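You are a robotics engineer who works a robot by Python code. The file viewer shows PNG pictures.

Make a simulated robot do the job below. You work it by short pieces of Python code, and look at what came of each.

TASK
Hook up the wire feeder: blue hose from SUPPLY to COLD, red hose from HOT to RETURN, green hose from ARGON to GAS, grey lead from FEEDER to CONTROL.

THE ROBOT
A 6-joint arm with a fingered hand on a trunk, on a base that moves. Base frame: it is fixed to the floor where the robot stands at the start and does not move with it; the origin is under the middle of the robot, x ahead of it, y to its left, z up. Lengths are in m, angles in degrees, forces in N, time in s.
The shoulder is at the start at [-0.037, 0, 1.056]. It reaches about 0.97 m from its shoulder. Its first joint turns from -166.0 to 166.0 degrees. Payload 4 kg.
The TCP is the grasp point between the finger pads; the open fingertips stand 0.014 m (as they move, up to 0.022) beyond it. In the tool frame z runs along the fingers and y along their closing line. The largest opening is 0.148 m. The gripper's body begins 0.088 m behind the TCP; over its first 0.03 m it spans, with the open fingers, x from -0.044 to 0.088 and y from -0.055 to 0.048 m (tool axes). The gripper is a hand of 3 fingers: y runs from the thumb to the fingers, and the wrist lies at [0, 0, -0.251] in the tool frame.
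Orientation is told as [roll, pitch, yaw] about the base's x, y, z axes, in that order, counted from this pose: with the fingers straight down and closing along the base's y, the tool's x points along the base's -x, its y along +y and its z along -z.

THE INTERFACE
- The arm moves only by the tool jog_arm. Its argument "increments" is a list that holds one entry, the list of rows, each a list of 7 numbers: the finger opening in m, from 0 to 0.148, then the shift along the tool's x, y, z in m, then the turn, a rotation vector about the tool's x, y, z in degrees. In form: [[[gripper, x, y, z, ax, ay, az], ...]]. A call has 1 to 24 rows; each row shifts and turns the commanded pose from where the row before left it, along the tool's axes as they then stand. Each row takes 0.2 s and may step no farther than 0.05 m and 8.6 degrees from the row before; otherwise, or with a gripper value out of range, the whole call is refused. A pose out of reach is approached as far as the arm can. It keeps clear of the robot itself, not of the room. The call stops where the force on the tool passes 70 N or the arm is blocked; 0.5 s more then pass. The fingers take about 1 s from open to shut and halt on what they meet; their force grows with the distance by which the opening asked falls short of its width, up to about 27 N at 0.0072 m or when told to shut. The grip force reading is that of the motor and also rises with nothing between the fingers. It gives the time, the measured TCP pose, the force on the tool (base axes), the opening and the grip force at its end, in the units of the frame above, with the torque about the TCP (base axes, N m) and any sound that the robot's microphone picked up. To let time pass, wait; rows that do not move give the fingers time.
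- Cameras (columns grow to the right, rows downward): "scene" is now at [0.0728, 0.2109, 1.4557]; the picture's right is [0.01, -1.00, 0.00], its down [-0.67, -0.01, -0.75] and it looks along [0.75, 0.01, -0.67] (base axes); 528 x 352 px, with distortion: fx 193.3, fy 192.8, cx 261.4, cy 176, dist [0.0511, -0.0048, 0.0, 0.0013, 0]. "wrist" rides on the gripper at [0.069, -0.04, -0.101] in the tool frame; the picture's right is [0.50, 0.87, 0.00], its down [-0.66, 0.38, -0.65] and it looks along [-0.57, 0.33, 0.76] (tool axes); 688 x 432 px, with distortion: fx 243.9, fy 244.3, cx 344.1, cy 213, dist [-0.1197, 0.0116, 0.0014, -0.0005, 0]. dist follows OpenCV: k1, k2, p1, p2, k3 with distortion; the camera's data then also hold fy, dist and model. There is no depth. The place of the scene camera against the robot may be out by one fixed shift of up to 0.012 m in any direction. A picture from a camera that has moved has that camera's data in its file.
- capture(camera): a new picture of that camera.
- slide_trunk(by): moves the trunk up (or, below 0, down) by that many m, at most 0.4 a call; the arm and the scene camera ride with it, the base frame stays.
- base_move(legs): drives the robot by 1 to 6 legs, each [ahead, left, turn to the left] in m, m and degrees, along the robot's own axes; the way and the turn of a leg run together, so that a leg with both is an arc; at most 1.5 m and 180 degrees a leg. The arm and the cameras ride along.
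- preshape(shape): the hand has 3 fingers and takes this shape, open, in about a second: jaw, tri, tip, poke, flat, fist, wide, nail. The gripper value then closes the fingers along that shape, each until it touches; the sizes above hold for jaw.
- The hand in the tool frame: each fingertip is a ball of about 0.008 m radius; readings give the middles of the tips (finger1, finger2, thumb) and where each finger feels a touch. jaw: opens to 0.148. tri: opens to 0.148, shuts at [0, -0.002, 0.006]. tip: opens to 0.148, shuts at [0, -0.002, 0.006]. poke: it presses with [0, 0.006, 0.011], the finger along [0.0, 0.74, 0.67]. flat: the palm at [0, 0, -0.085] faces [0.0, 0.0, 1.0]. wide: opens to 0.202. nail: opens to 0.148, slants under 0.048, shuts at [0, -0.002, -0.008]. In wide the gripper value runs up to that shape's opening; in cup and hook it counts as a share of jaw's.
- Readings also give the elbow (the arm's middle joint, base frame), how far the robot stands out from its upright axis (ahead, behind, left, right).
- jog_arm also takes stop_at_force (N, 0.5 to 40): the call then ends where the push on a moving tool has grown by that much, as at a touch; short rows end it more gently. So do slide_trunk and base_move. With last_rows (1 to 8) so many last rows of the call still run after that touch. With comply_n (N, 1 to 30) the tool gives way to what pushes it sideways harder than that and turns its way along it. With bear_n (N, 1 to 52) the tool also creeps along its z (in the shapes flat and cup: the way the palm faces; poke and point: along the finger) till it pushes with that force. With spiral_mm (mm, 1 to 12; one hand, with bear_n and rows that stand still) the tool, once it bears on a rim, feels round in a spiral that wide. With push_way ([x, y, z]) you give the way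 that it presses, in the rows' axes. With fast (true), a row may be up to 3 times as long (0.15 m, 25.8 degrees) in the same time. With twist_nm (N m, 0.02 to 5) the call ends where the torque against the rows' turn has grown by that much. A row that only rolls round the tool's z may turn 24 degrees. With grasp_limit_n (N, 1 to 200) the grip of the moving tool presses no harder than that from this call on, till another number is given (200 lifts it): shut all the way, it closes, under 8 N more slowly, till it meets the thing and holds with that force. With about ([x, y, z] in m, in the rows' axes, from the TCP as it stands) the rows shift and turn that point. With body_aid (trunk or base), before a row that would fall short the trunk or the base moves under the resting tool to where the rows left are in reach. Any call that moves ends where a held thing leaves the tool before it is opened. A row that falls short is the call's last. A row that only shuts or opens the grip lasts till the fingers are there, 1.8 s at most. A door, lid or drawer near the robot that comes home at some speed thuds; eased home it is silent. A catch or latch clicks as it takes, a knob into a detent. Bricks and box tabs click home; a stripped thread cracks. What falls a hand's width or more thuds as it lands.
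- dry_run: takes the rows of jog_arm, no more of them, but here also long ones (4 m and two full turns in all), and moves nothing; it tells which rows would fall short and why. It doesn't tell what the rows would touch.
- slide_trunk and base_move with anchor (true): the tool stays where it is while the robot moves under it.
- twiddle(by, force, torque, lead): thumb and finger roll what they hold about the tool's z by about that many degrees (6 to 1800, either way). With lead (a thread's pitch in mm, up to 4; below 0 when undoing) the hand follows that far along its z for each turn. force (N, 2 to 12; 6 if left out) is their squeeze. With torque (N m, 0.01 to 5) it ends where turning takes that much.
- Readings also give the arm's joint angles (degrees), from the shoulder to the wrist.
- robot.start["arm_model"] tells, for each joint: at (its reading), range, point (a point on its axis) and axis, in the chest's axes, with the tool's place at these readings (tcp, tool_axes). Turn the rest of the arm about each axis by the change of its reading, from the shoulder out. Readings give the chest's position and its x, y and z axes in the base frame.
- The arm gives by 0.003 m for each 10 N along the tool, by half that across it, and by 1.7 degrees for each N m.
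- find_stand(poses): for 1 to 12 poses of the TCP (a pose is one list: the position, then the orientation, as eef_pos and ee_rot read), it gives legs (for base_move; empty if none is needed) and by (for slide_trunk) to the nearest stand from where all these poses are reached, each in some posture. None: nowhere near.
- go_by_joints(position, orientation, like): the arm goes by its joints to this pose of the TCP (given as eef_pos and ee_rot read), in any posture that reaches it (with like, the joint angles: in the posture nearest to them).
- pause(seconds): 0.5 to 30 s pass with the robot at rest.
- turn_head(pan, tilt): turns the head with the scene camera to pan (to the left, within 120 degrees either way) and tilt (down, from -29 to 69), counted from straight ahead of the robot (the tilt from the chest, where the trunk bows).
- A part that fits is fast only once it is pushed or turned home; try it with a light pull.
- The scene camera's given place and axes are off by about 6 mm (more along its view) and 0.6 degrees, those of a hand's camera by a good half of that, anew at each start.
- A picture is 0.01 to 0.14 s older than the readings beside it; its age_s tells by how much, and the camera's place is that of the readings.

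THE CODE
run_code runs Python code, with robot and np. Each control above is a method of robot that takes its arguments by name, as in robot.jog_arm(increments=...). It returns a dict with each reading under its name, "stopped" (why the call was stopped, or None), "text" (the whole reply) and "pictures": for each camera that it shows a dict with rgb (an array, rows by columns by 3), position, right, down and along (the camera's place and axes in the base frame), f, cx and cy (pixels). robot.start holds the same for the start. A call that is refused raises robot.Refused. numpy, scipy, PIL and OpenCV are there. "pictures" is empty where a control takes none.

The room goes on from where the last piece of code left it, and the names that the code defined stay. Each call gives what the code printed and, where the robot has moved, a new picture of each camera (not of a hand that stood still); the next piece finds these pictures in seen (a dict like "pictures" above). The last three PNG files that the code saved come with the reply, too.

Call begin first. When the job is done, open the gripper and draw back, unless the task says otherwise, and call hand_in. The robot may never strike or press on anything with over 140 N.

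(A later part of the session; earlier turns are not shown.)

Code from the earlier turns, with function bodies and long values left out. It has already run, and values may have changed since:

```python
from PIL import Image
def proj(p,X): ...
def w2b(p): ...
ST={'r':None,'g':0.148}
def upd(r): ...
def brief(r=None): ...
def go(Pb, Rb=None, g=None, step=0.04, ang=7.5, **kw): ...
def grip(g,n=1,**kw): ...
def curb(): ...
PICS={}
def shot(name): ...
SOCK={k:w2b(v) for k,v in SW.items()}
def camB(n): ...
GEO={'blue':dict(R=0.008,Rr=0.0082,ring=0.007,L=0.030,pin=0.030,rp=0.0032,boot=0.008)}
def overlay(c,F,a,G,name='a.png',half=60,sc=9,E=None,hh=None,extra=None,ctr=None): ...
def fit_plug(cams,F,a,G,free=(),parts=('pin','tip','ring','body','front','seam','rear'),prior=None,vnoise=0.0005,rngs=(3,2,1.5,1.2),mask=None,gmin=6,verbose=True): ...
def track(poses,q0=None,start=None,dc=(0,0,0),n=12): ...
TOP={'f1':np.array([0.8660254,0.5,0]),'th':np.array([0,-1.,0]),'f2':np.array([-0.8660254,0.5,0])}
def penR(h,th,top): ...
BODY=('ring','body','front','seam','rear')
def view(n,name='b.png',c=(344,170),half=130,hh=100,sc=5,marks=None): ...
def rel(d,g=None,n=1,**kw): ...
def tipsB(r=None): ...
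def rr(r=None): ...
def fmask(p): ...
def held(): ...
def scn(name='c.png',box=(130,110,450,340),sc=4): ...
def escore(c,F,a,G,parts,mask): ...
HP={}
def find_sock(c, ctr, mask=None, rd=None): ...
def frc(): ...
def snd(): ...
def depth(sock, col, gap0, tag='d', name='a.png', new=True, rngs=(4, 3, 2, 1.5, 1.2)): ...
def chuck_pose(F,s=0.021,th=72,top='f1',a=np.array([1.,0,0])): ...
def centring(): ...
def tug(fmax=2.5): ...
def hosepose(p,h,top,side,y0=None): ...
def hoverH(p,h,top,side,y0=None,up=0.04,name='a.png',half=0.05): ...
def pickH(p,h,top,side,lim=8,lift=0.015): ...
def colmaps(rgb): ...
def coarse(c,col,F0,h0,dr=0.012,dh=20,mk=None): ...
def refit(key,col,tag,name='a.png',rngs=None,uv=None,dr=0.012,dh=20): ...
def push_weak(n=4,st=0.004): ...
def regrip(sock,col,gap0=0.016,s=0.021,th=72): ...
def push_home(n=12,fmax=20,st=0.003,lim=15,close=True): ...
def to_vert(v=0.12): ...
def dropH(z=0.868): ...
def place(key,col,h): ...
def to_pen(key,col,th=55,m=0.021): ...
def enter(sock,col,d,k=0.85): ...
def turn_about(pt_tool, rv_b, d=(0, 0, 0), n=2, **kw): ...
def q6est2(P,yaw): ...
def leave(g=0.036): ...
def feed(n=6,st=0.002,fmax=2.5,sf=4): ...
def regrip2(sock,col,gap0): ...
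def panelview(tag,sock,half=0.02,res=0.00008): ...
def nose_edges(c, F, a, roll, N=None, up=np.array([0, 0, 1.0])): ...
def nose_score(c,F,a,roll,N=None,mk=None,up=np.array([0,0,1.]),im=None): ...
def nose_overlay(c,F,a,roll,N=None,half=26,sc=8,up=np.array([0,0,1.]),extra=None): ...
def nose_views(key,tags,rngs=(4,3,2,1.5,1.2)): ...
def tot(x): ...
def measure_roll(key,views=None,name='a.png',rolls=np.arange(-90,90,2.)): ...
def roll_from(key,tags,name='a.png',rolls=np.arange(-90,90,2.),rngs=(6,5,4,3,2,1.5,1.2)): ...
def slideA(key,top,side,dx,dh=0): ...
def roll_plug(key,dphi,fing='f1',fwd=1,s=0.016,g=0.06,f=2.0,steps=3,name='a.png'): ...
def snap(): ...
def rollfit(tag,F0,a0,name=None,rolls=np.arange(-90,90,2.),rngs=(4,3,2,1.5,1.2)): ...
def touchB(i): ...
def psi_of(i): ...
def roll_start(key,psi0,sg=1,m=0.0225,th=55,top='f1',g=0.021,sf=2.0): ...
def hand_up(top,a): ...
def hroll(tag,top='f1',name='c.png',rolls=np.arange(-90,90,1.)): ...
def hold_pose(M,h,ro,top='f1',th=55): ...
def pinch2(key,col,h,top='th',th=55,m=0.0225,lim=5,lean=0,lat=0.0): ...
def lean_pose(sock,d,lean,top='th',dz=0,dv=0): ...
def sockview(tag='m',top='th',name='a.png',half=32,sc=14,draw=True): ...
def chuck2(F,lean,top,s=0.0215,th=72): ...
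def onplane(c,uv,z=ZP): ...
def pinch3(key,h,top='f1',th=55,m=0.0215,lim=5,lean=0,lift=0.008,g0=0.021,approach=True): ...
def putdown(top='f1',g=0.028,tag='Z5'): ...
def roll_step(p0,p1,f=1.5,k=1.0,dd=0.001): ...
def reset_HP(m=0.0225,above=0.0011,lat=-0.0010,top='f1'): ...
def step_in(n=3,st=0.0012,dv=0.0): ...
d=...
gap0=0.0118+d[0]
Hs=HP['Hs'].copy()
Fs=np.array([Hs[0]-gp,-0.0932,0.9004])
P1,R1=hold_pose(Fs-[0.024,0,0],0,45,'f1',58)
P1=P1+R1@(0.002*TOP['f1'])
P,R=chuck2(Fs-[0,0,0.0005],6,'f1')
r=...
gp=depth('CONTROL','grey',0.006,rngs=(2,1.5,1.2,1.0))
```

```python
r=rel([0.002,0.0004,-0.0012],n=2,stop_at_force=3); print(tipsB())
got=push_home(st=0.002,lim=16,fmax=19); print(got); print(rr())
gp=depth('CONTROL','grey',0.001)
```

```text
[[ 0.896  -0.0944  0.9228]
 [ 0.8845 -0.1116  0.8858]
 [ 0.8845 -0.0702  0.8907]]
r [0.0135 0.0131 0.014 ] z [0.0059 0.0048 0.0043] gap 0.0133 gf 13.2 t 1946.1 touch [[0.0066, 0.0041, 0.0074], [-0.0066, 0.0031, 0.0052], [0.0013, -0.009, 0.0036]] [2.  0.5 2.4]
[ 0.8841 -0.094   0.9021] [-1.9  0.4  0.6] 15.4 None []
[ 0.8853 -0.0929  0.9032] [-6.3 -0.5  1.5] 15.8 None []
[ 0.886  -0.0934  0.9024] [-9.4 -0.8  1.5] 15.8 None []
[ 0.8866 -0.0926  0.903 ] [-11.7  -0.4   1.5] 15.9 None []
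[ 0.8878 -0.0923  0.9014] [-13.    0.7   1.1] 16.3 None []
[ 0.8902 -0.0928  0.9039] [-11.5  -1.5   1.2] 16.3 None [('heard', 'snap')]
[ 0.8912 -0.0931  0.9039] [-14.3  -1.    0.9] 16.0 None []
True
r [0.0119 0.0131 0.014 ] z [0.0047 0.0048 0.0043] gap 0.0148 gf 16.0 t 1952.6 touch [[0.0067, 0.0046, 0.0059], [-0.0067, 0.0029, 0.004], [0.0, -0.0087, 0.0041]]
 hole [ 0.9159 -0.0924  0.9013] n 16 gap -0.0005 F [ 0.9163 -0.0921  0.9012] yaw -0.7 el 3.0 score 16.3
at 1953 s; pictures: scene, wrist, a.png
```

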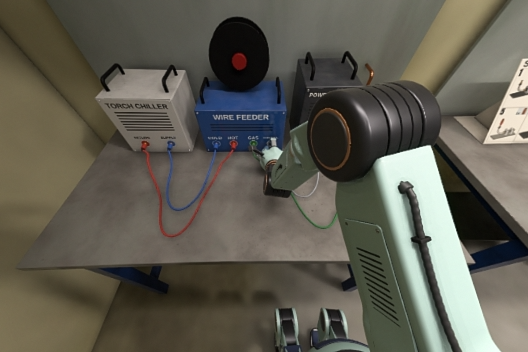

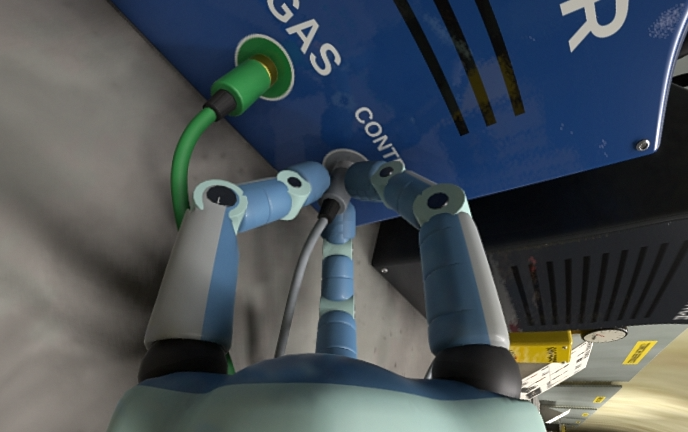

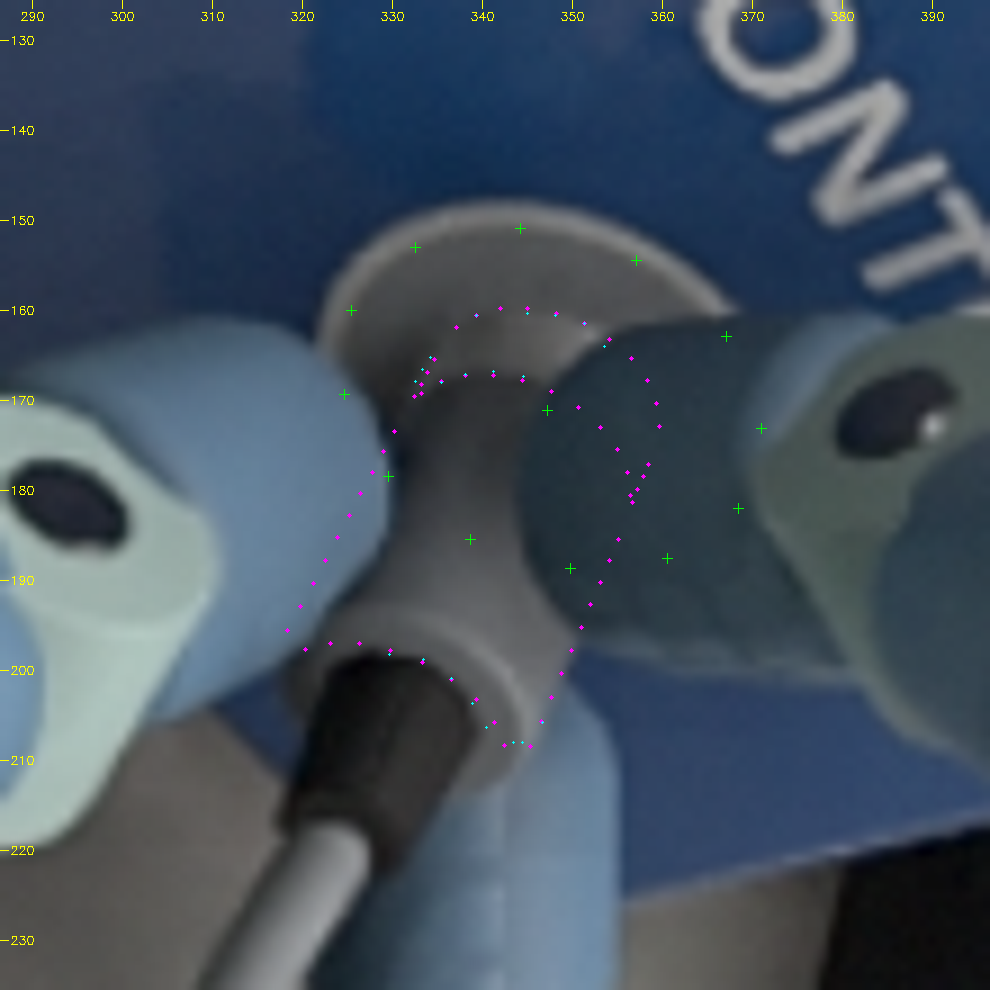

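```python
for i in range(2):
    r=rel([0.0012,0,0],n=2,stop_at_force=8); print(curb()[0].round(4),frc(),snd())
    if frc()[0]<-15: break
tug(); r=grip(0.034,4); r=upd(robot.pause(seconds=0.6)); print(rr(),frc())
gp=depth('CONTROL','grey',0.001,name='b.png')
leave(); gp=depth('CONTROL','grey',0.001)
```

```text
[ 0.8912 -0.092   0.903 ] [-16.   -1.6   2.3] []
  tug [ 0.8908 -0.0923  0.9032] [-8.9 -0.8  0.2] []
  tug [ 0.8908 -0.0929  0.9028] [-2.2 -1.6 -0.4] []
  tug [ 0.8905 -0.0926  0.9027] [ 1.1 -3.  -0.1] []
  tug [ 0.8902 -0.0925  0.9019] [ 3.5 -2.4 -0.4] []
r [0.0265 0.0249 0.0258] z [0.0054 0.0061 0.0059] gap 0.0341 gf 0.1 t 1960.3 touch None [0.2 0.2 0. ]
 hole [ 0.9159 -0.0921  0.8999] n 25 gap -0.0001 F [ 0.916  -0.0919  0.8999] yaw 1.9 el 2.9 score 17.7
None [-0.2 -0.3  0.4]
 hole [ 0.9159 -0.0929  0.8993] n 30 gap 0.0002 F [ 0.9157 -0.0929  0.8993] yaw -0.9 el 0.4 score 23.2
at 1964 s; pictures: scene, wrist, b.png, a.png
```

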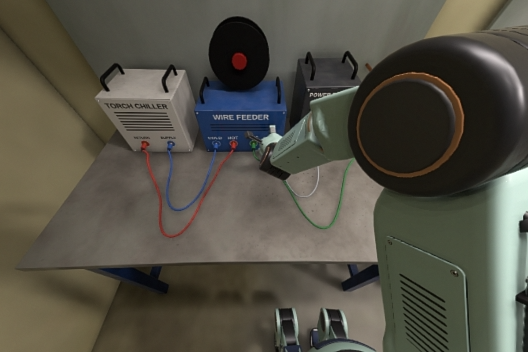

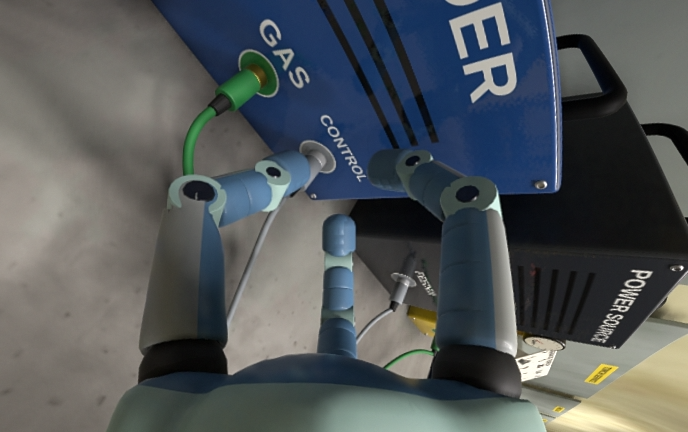

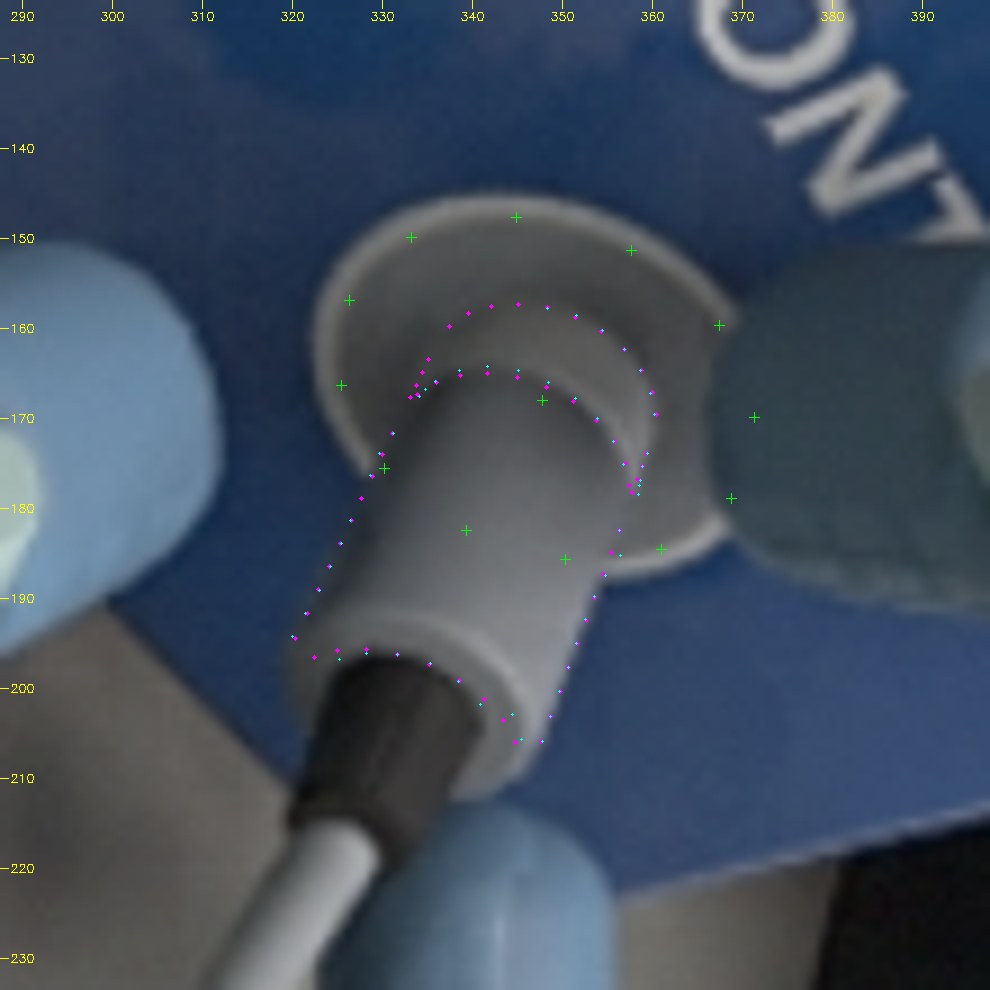

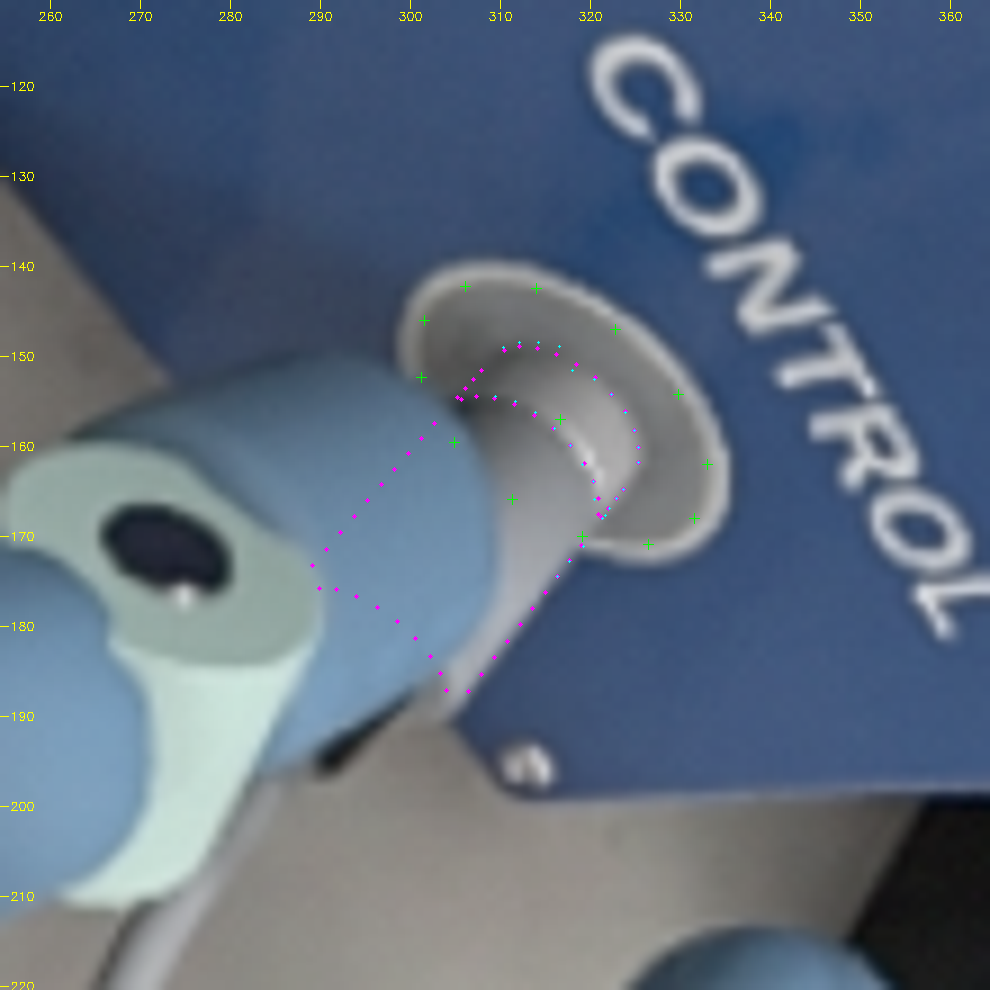

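```python
r=go([0.81,-0.10,0.985],penR(0,55,'f1'),g=0.1,step=0.02)
views=[(('CONTROL','grey'),('GAS','green')),(('HOT','red'),('COLD','blue')),(('SUPPLY','blue'),('RETURN','red')),(('FEEDER','grey'),),(('ARGON','green'),)]
VP=[([0.83,-0.085,0.96],penR(0,55,'f1')),([0.83,0.06,0.96],penR(12,55,'f1')),([0.82,0.30,0.965],penR(32,55,'f1')),([0.83,-0.30,0.96],penR(-5,55,'f1')),([0.83,-0.48,0.96],penR(-15,55,'f1'))]
track(VP[:3]+[([0.78,0.0,1.0],penR(5,55,'f1'))]+VP[3:])
```

```text
q [-24.  19. 118.  49. -29.  25.] margin [140.  98.  26. 114.  86. 147.] min|q5| 28 err 0.0 elbow [ 0.43 -0.19  1.37] wrist [ 0.62 -0.08  1.1 ]
q [-36.  25. 107.  57. -26.  15.] margin [128.  93.  30. 107.  86. 148.] min|q5| 26 err 0.0 elbow [ 0.44 -0.14  1.35] wrist [0.63 0.02 1.1 ]
q [-48.  42.  76.  90. -17. -27.] margin [116.  76.  42.  74.  89. 145.] min|q5| 17 err 0.0 elbow [ 0.45 -0.05  1.27] wrist [0.65 0.19 1.11]
q [-36.  14. 119.  65. -31.  12.] margin [116.  79.  28.  81.  84. 153.] min|q5| 18 err 0.0 elbow [ 0.39 -0.18  1.39] wrist [ 0.58 -0.02  1.14]
q [  3.  15. 124.   1. -24.  60.] margin [131.  95.  21. 103.  85. 112.] min|q5| 24 err 0.0 elbow [ 0.42 -0.26  1.38] wrist [ 0.63 -0.28  1.1 ]
q [ 23.  20. 116. -25. -22.  82.] margin [141.  98.  23. 139.  91.  90.] min|q5| 22 err 0.0 elbow [ 0.43 -0.32  1.36] wrist [ 0.63 -0.43  1.1 ]
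at 1966 s; pictures: scene, wrist
```

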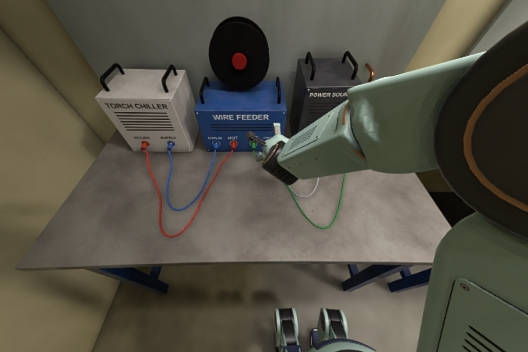

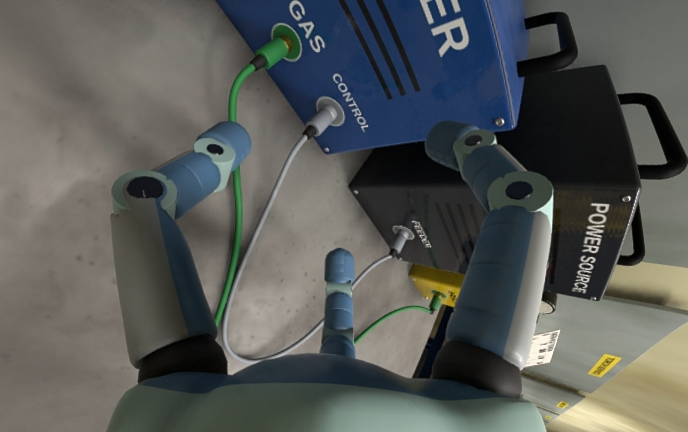

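```python
VP[2]=([0.815,0.30,0.968],penR(30,62,'f1'))
tiles={}
def look_at(k):
    P,R=VP[k]; r=go(P,R,g=0.1,step=0.02,ang=4,stop_at_force=5); assert not r['stopped'],r['stopped']
    shot('fin')
    for s,col in views[k]:
        print(s,col,end=' ')
        try: depth(s,col,0.001,tag='fin',name=None,new=False,rngs=(3,2,1.5,1.2))
        except Exception as e: print('fit failed',e)
        c=camB('fin'); cc=proj(c,(SOCK[s]+[-0.008,0,0.012])[None])[0]; cc=np.clip(cc,[56,56],[630,374])
        tiles[s]=view('fin',None,c=cc,half=55,hh=55,sc=4)
for k in (0,1,2): look_at(k)
r=go([0.78,0.0,1.0],penR(5,58,'f1'),step=0.03,ang=5)
r=go([0.79,-0.29,0.99],penR(-5,55,'f1'),step=0.03,ang=5)
for k in (3,4): look_at(k)
o=['SUPPLY','COLD','HOT','RETURN','ARGON','GAS','FEEDER','CONTROL']
Image.fromarray(np.vstack([np.hstack([tiles[s] for s in o[:4]]),np.hstack([tiles[s] for s in o[4:]])])).save('a.png')
```

```text
CONTROL grey  hole [ 0.9159 -0.0927  0.9004] n 33 gap 0.0001 F [ 0.9158 -0.0926  0.9002] yaw 0.7 el 1.7 score 21.8
GAS green  hole [ 0.916  -0.0232  0.9003] n 33 gap 0.0004 F [ 0.9156 -0.0231  0.9002] yaw 1.2 el 3.0 score 18.4
HOT red  hole [0.9161 0.0573 0.9003] n 34 gap -0.0007 F [0.9167 0.0576 0.9002] yaw 2.1 el 2.6 score 20.4
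COLD blue  hole [0.9164 0.1271 0.9002] n 35 gap 0.0003 F [0.9161 0.1272 0.9001] yaw 0.6 el -0.1 score 21.5
SUPPLY blue  hole [0.9165 0.3062 0.9002] n 32 gap -0.0005 F [0.917  0.3062 0.9002] yaw 0.1 el 1.7 score 23.0
RETURN red  hole [0.9162 0.4058 0.9007] n 34 gap 0.0076 F [0.9086 0.4053 0.9015] yaw 5.3 el -8.0 score 23.2
FEEDER grey  hole [ 0.9162 -0.2818  0.8985] n 34 gap 0.0002 F [ 0.916  -0.2819  0.8984] yaw 1.1 el 2.6 score 25.1
ARGON green  hole [ 0.9161 -0.4731  0.8992] n 33 gap 0.0004 F [ 0.9157 -0.473   0.8991] yaw -0.2 el 1.8 score 22.8
at 2002 s; pictures: scene, wrist, a.png
```

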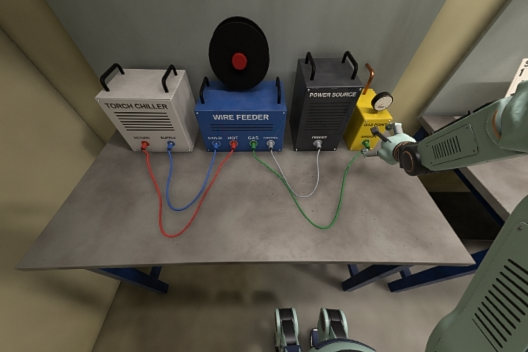

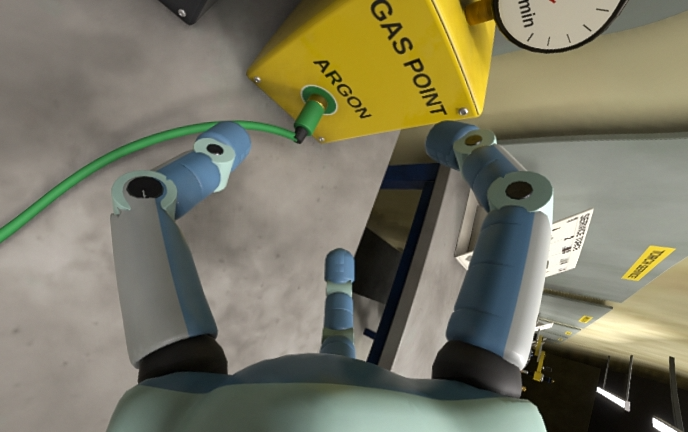

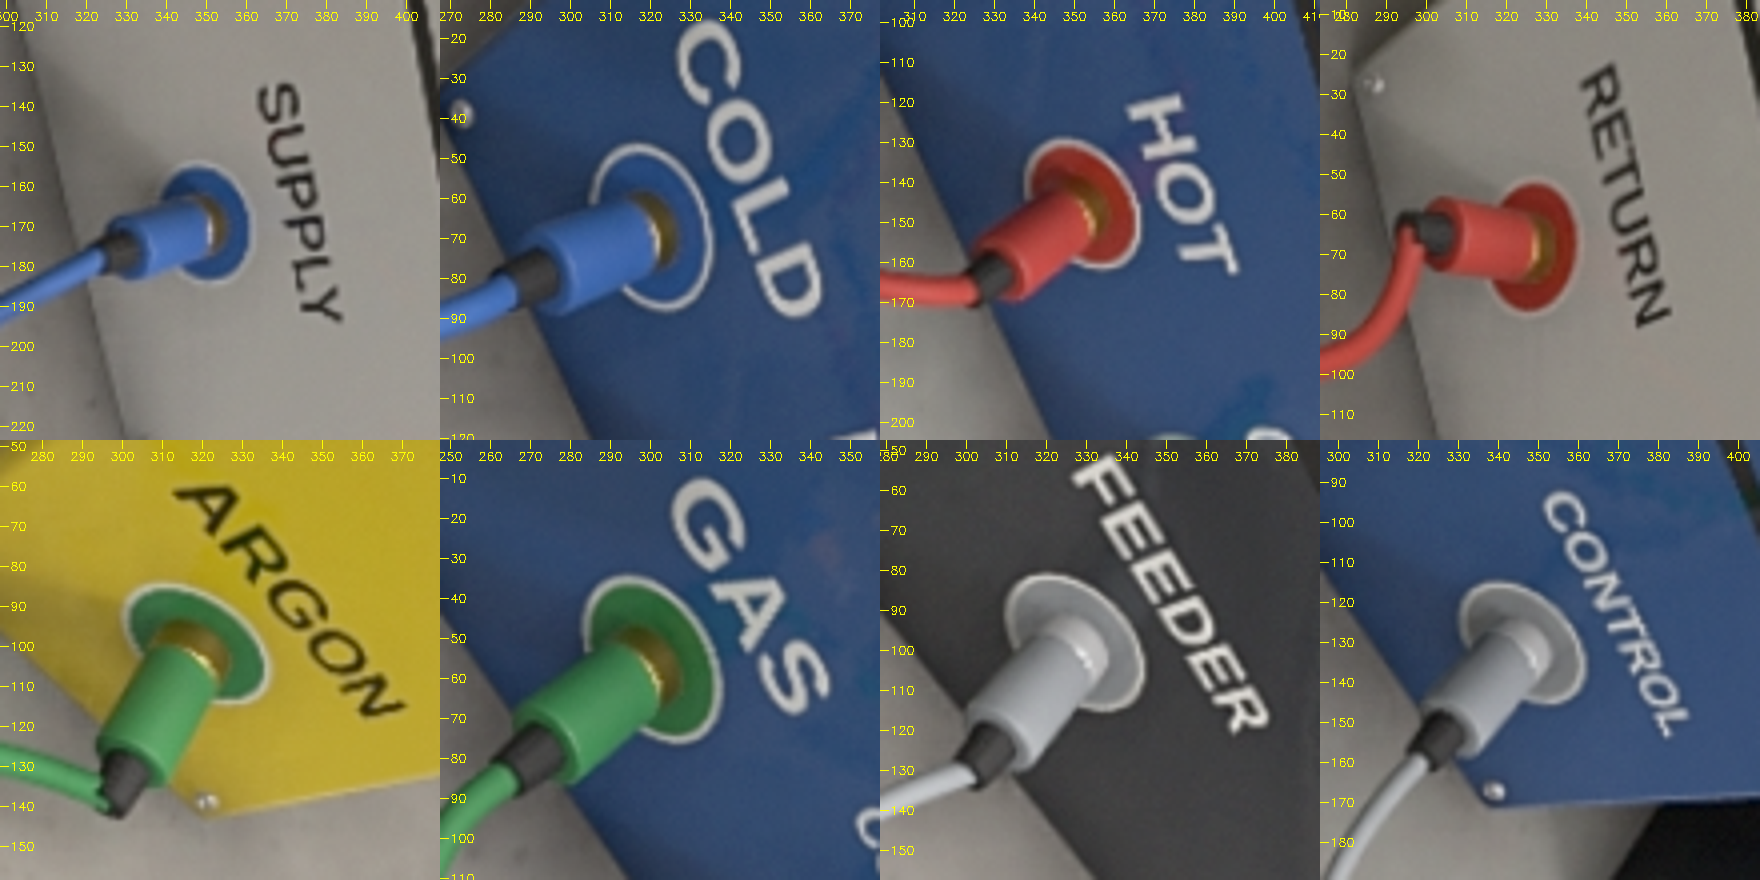

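```python
r=go([0.78,-0.30,1.0],penR(-5,58,'f1'),step=0.03,ang=5); r=go([0.78,0.0,1.0],penR(5,60,'f1'),step=0.03,ang=5); r=go([0.79,0.28,0.99],penR(28,62,'f1'),step=0.03,ang=5)
P,R=np.array([0.83,0.375,0.96]),penR(25,62,'f1'); track([(P,R)])
r=go(P,R,g=0.1,step=0.02,ang=4,stop_at_force=5); print(r['stopped'],curb()[0])
gp=depth('RETURN','red',0.001,tag='fr',rngs=(2,1.5,1.2))
c=camB('fr'); G=GEO['red']; H=HP['Hs']; U=np.array([1.,0,0]); mk=fmask(PICS['fr'])
print([(g,round(escore(c,H-g*U,U,G,BODY,mk),1)) for g in (0,0.001,0.002,0.004,0.0068,0.0076)])
view('fr','b.png',c=proj(c,(H-0.012*U)[None])[0],half=45,hh=45,sc=10);
```

```text
q [-54.  56.  56.  91. -29. -25.] margin [110.  62.  54.  73.  86. 147.] min|q5| 26 err 0.0 elbow [0.45 0.01 1.2 ] wrist [0.63 0.28 1.08]
None [0.8282 0.3742 0.9601]
 hole [0.9162 0.407  0.9002] n 36 gap 0.006 F [0.9101 0.4068 0.9005] yaw 1.1 el -4.3 score 20.2
[(0, 19.6), (0.001, 19.3), (0.002, 19.6), (0.004, 19.4), (0.0068, 17.9), (0.0076, 16.7)]
at 2014 s; pictures: scene, wrist, a.png, b.png
```

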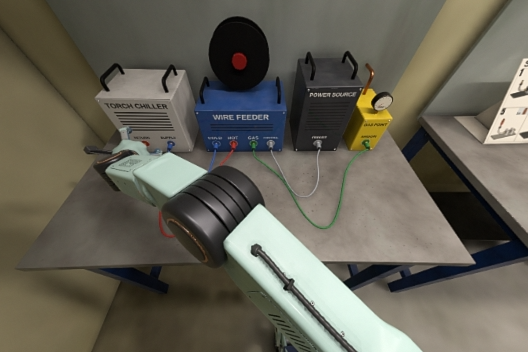

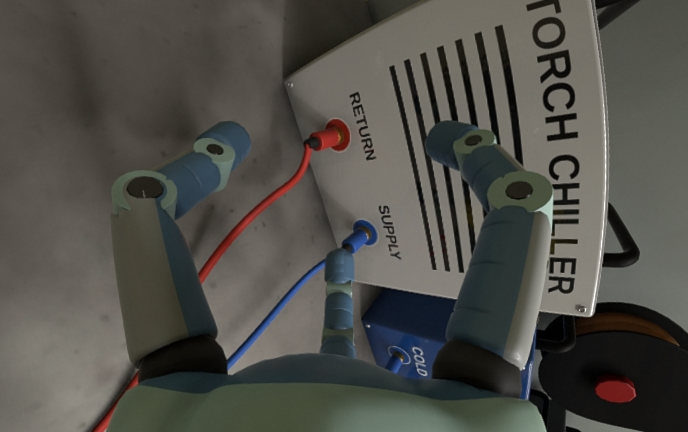

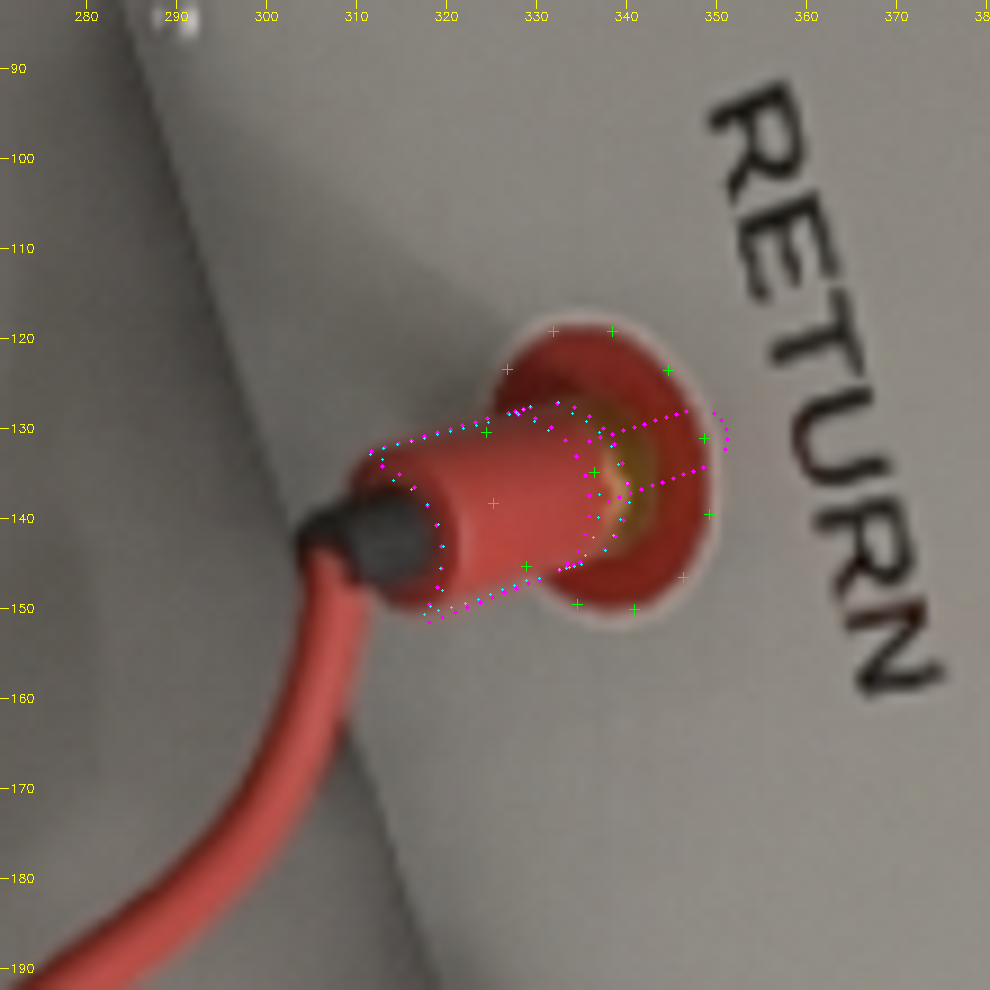

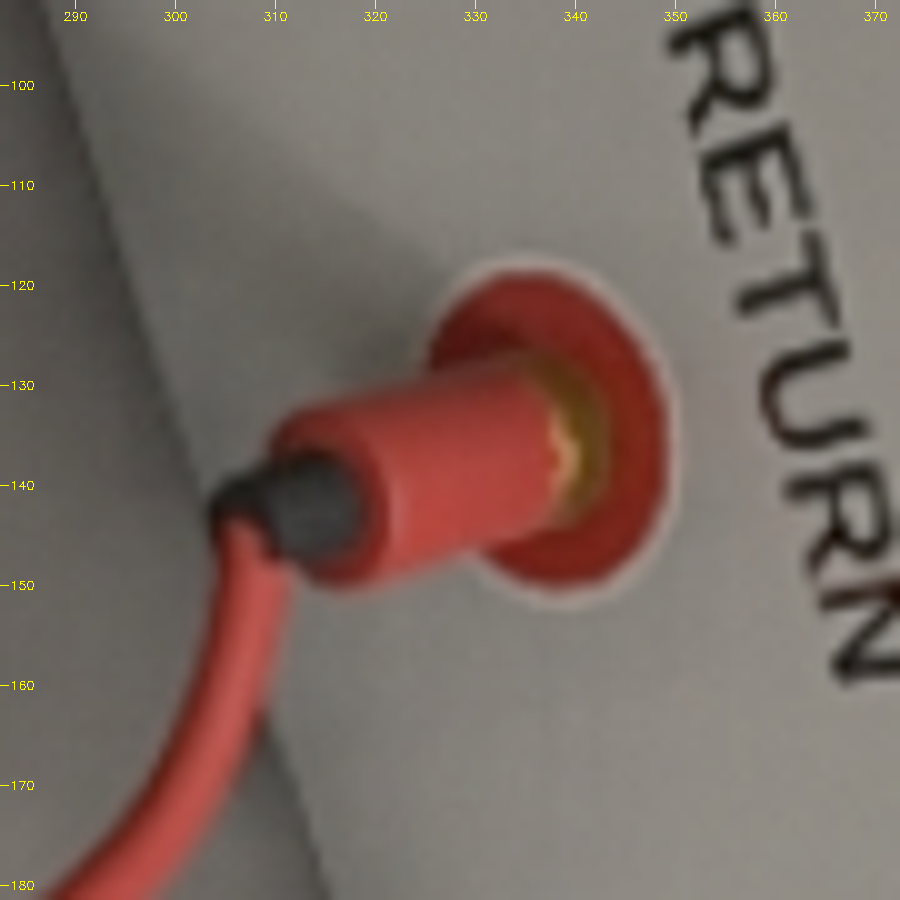

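```python
overlay(c,H,U,G,'a.png',half=40,sc=11,ctr=proj(c,(H-0.012*U)[None])[0])
pr=lambda F,a:list((F-H)[1:]/0.0004)+list(a[1:]/0.01)
F,a,_,_,E=fit_plug([c],H-0.0005*U,U,G,parts=BODY,prior=pr,mask=mk,rngs=(1.5,1.2,1.0),verbose=False); print('gap',H[0]-F[0],a)
r=go([0.77,0.26,1.02],penR(25,60,'f1'),step=0.03,ang=5); r=go([0.74,-0.05,1.07],penR(3,62,'f1'),step=0.03,ang=5)
track([([0.72,-0.30,1.10],penR(-5,66,'f1')),([0.68,-0.50,1.13],penR(-25,70,'f1'))])
```

```text
gap -0.0004311883498242519 [ 0.9999 -0.0031  0.0097]
q [  5. -14. 142.  -3. -24.  63.] margin [130.  70.   5. 103.  80. 109.] min|q5| 24 err 0.0 elbow [ 0.23 -0.25  1.43] wrist [ 0.49 -0.28  1.2 ]
q [ 34. -13. 139. -23. -27.  83.] margin [130.  68.   4. 141.  88.  89.] min|q5| 24 err 0.0 elbow [ 0.25 -0.23  1.43] wrist [ 0.47 -0.4   1.22]
at 2018 s; pictures: scene, wrist, a.png
```

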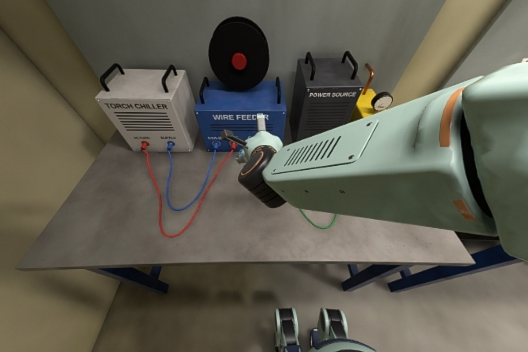

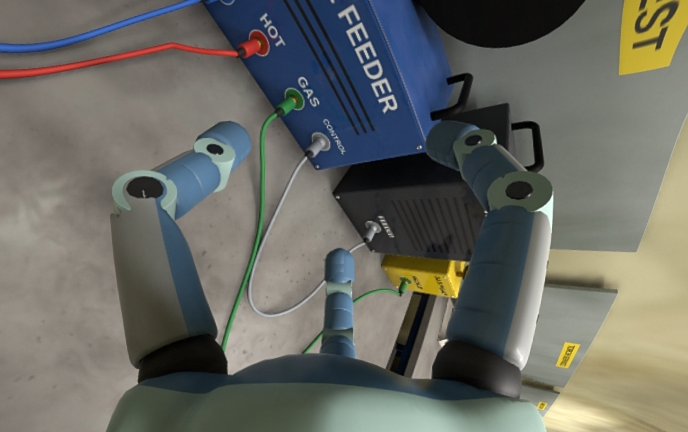

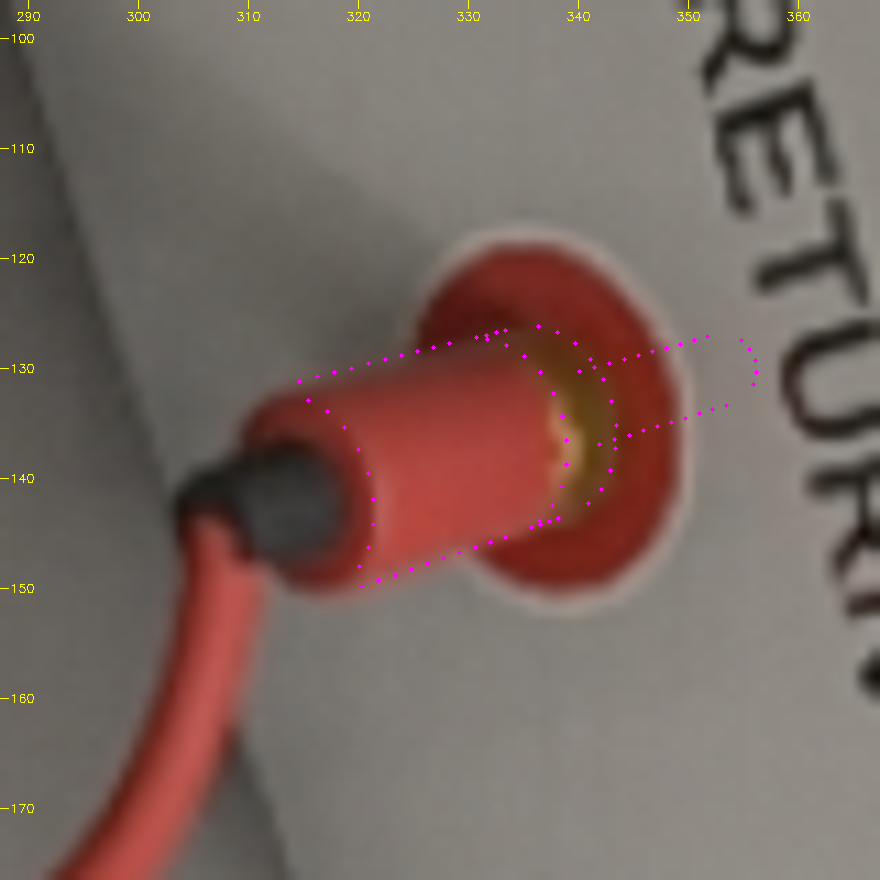

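```python
r=go([0.745,-0.30,1.09],penR(-5,64,'f1'),step=0.03,ang=5); r=go([0.70,-0.53,1.11],penR(-25,68,'f1'),g=0.12,step=0.03,ang=5)
r=upd(robot.pause(seconds=5)); brief(); print(rr(),snd())
scn('a.png',box=(80,10,440,270),sc=4);
```

```text
t 2027.1 posB [ 0.6998 -0.5319  1.112 ] rpy [51.4, 53.4, -136.2] F_B [-0.4  0.4  1.2] T_B [-0.   -0.02  0.02] gap 0.1189 gf 0.0 stop None
    {'mean force': [0.02, 0.09, 0.0]}
r [0.0687 0.0681 0.0678] z [0.0066 0.0062 0.0056] gap 0.1189 gf 0.0 t 2027.1 touch None []
at 2027 s; pictures: scene, wrist, a.png
```

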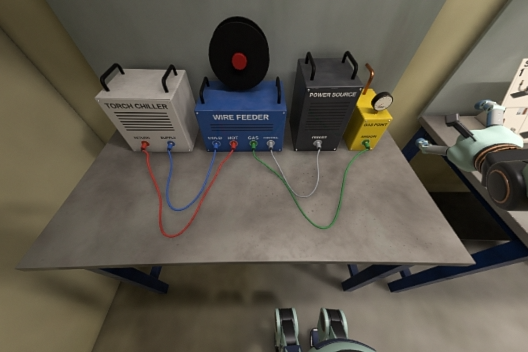

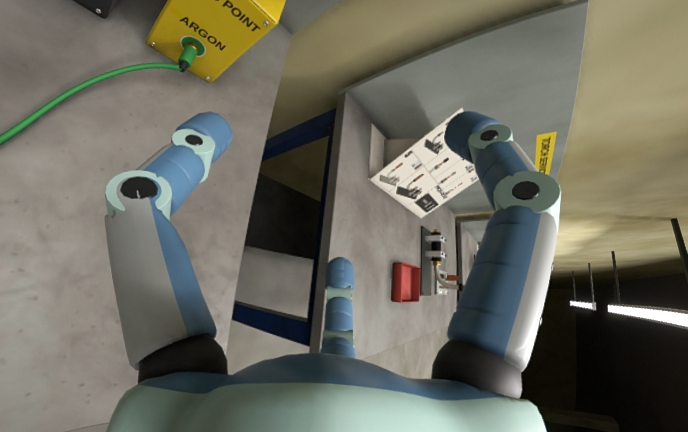

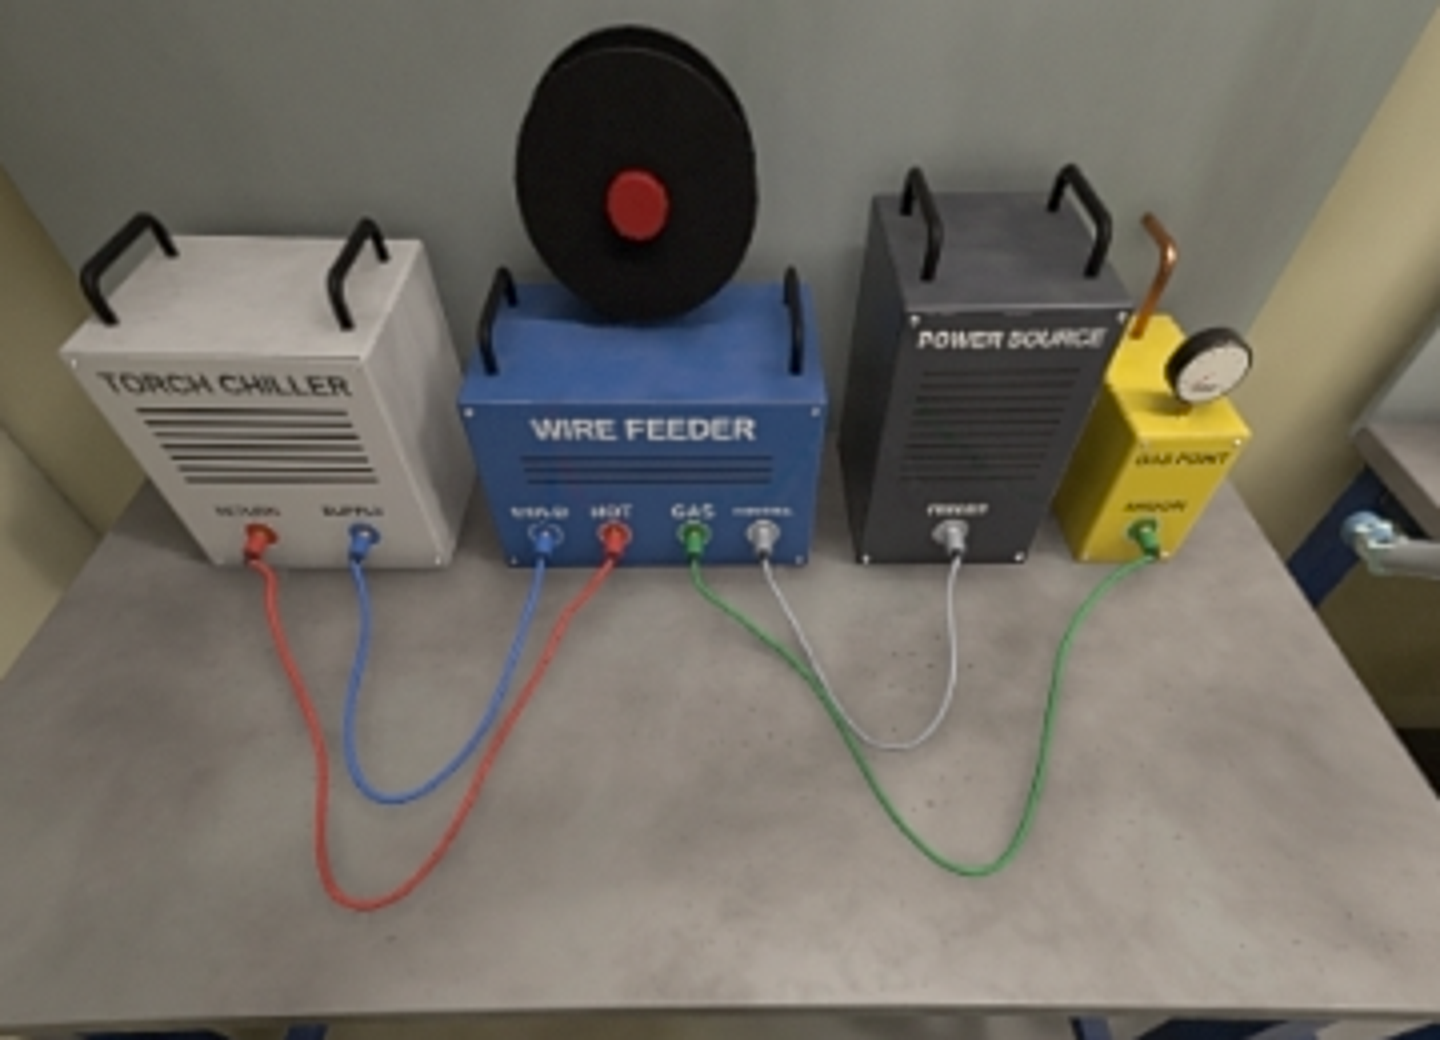

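Request:
hand_in()

```text
Handed in.
```

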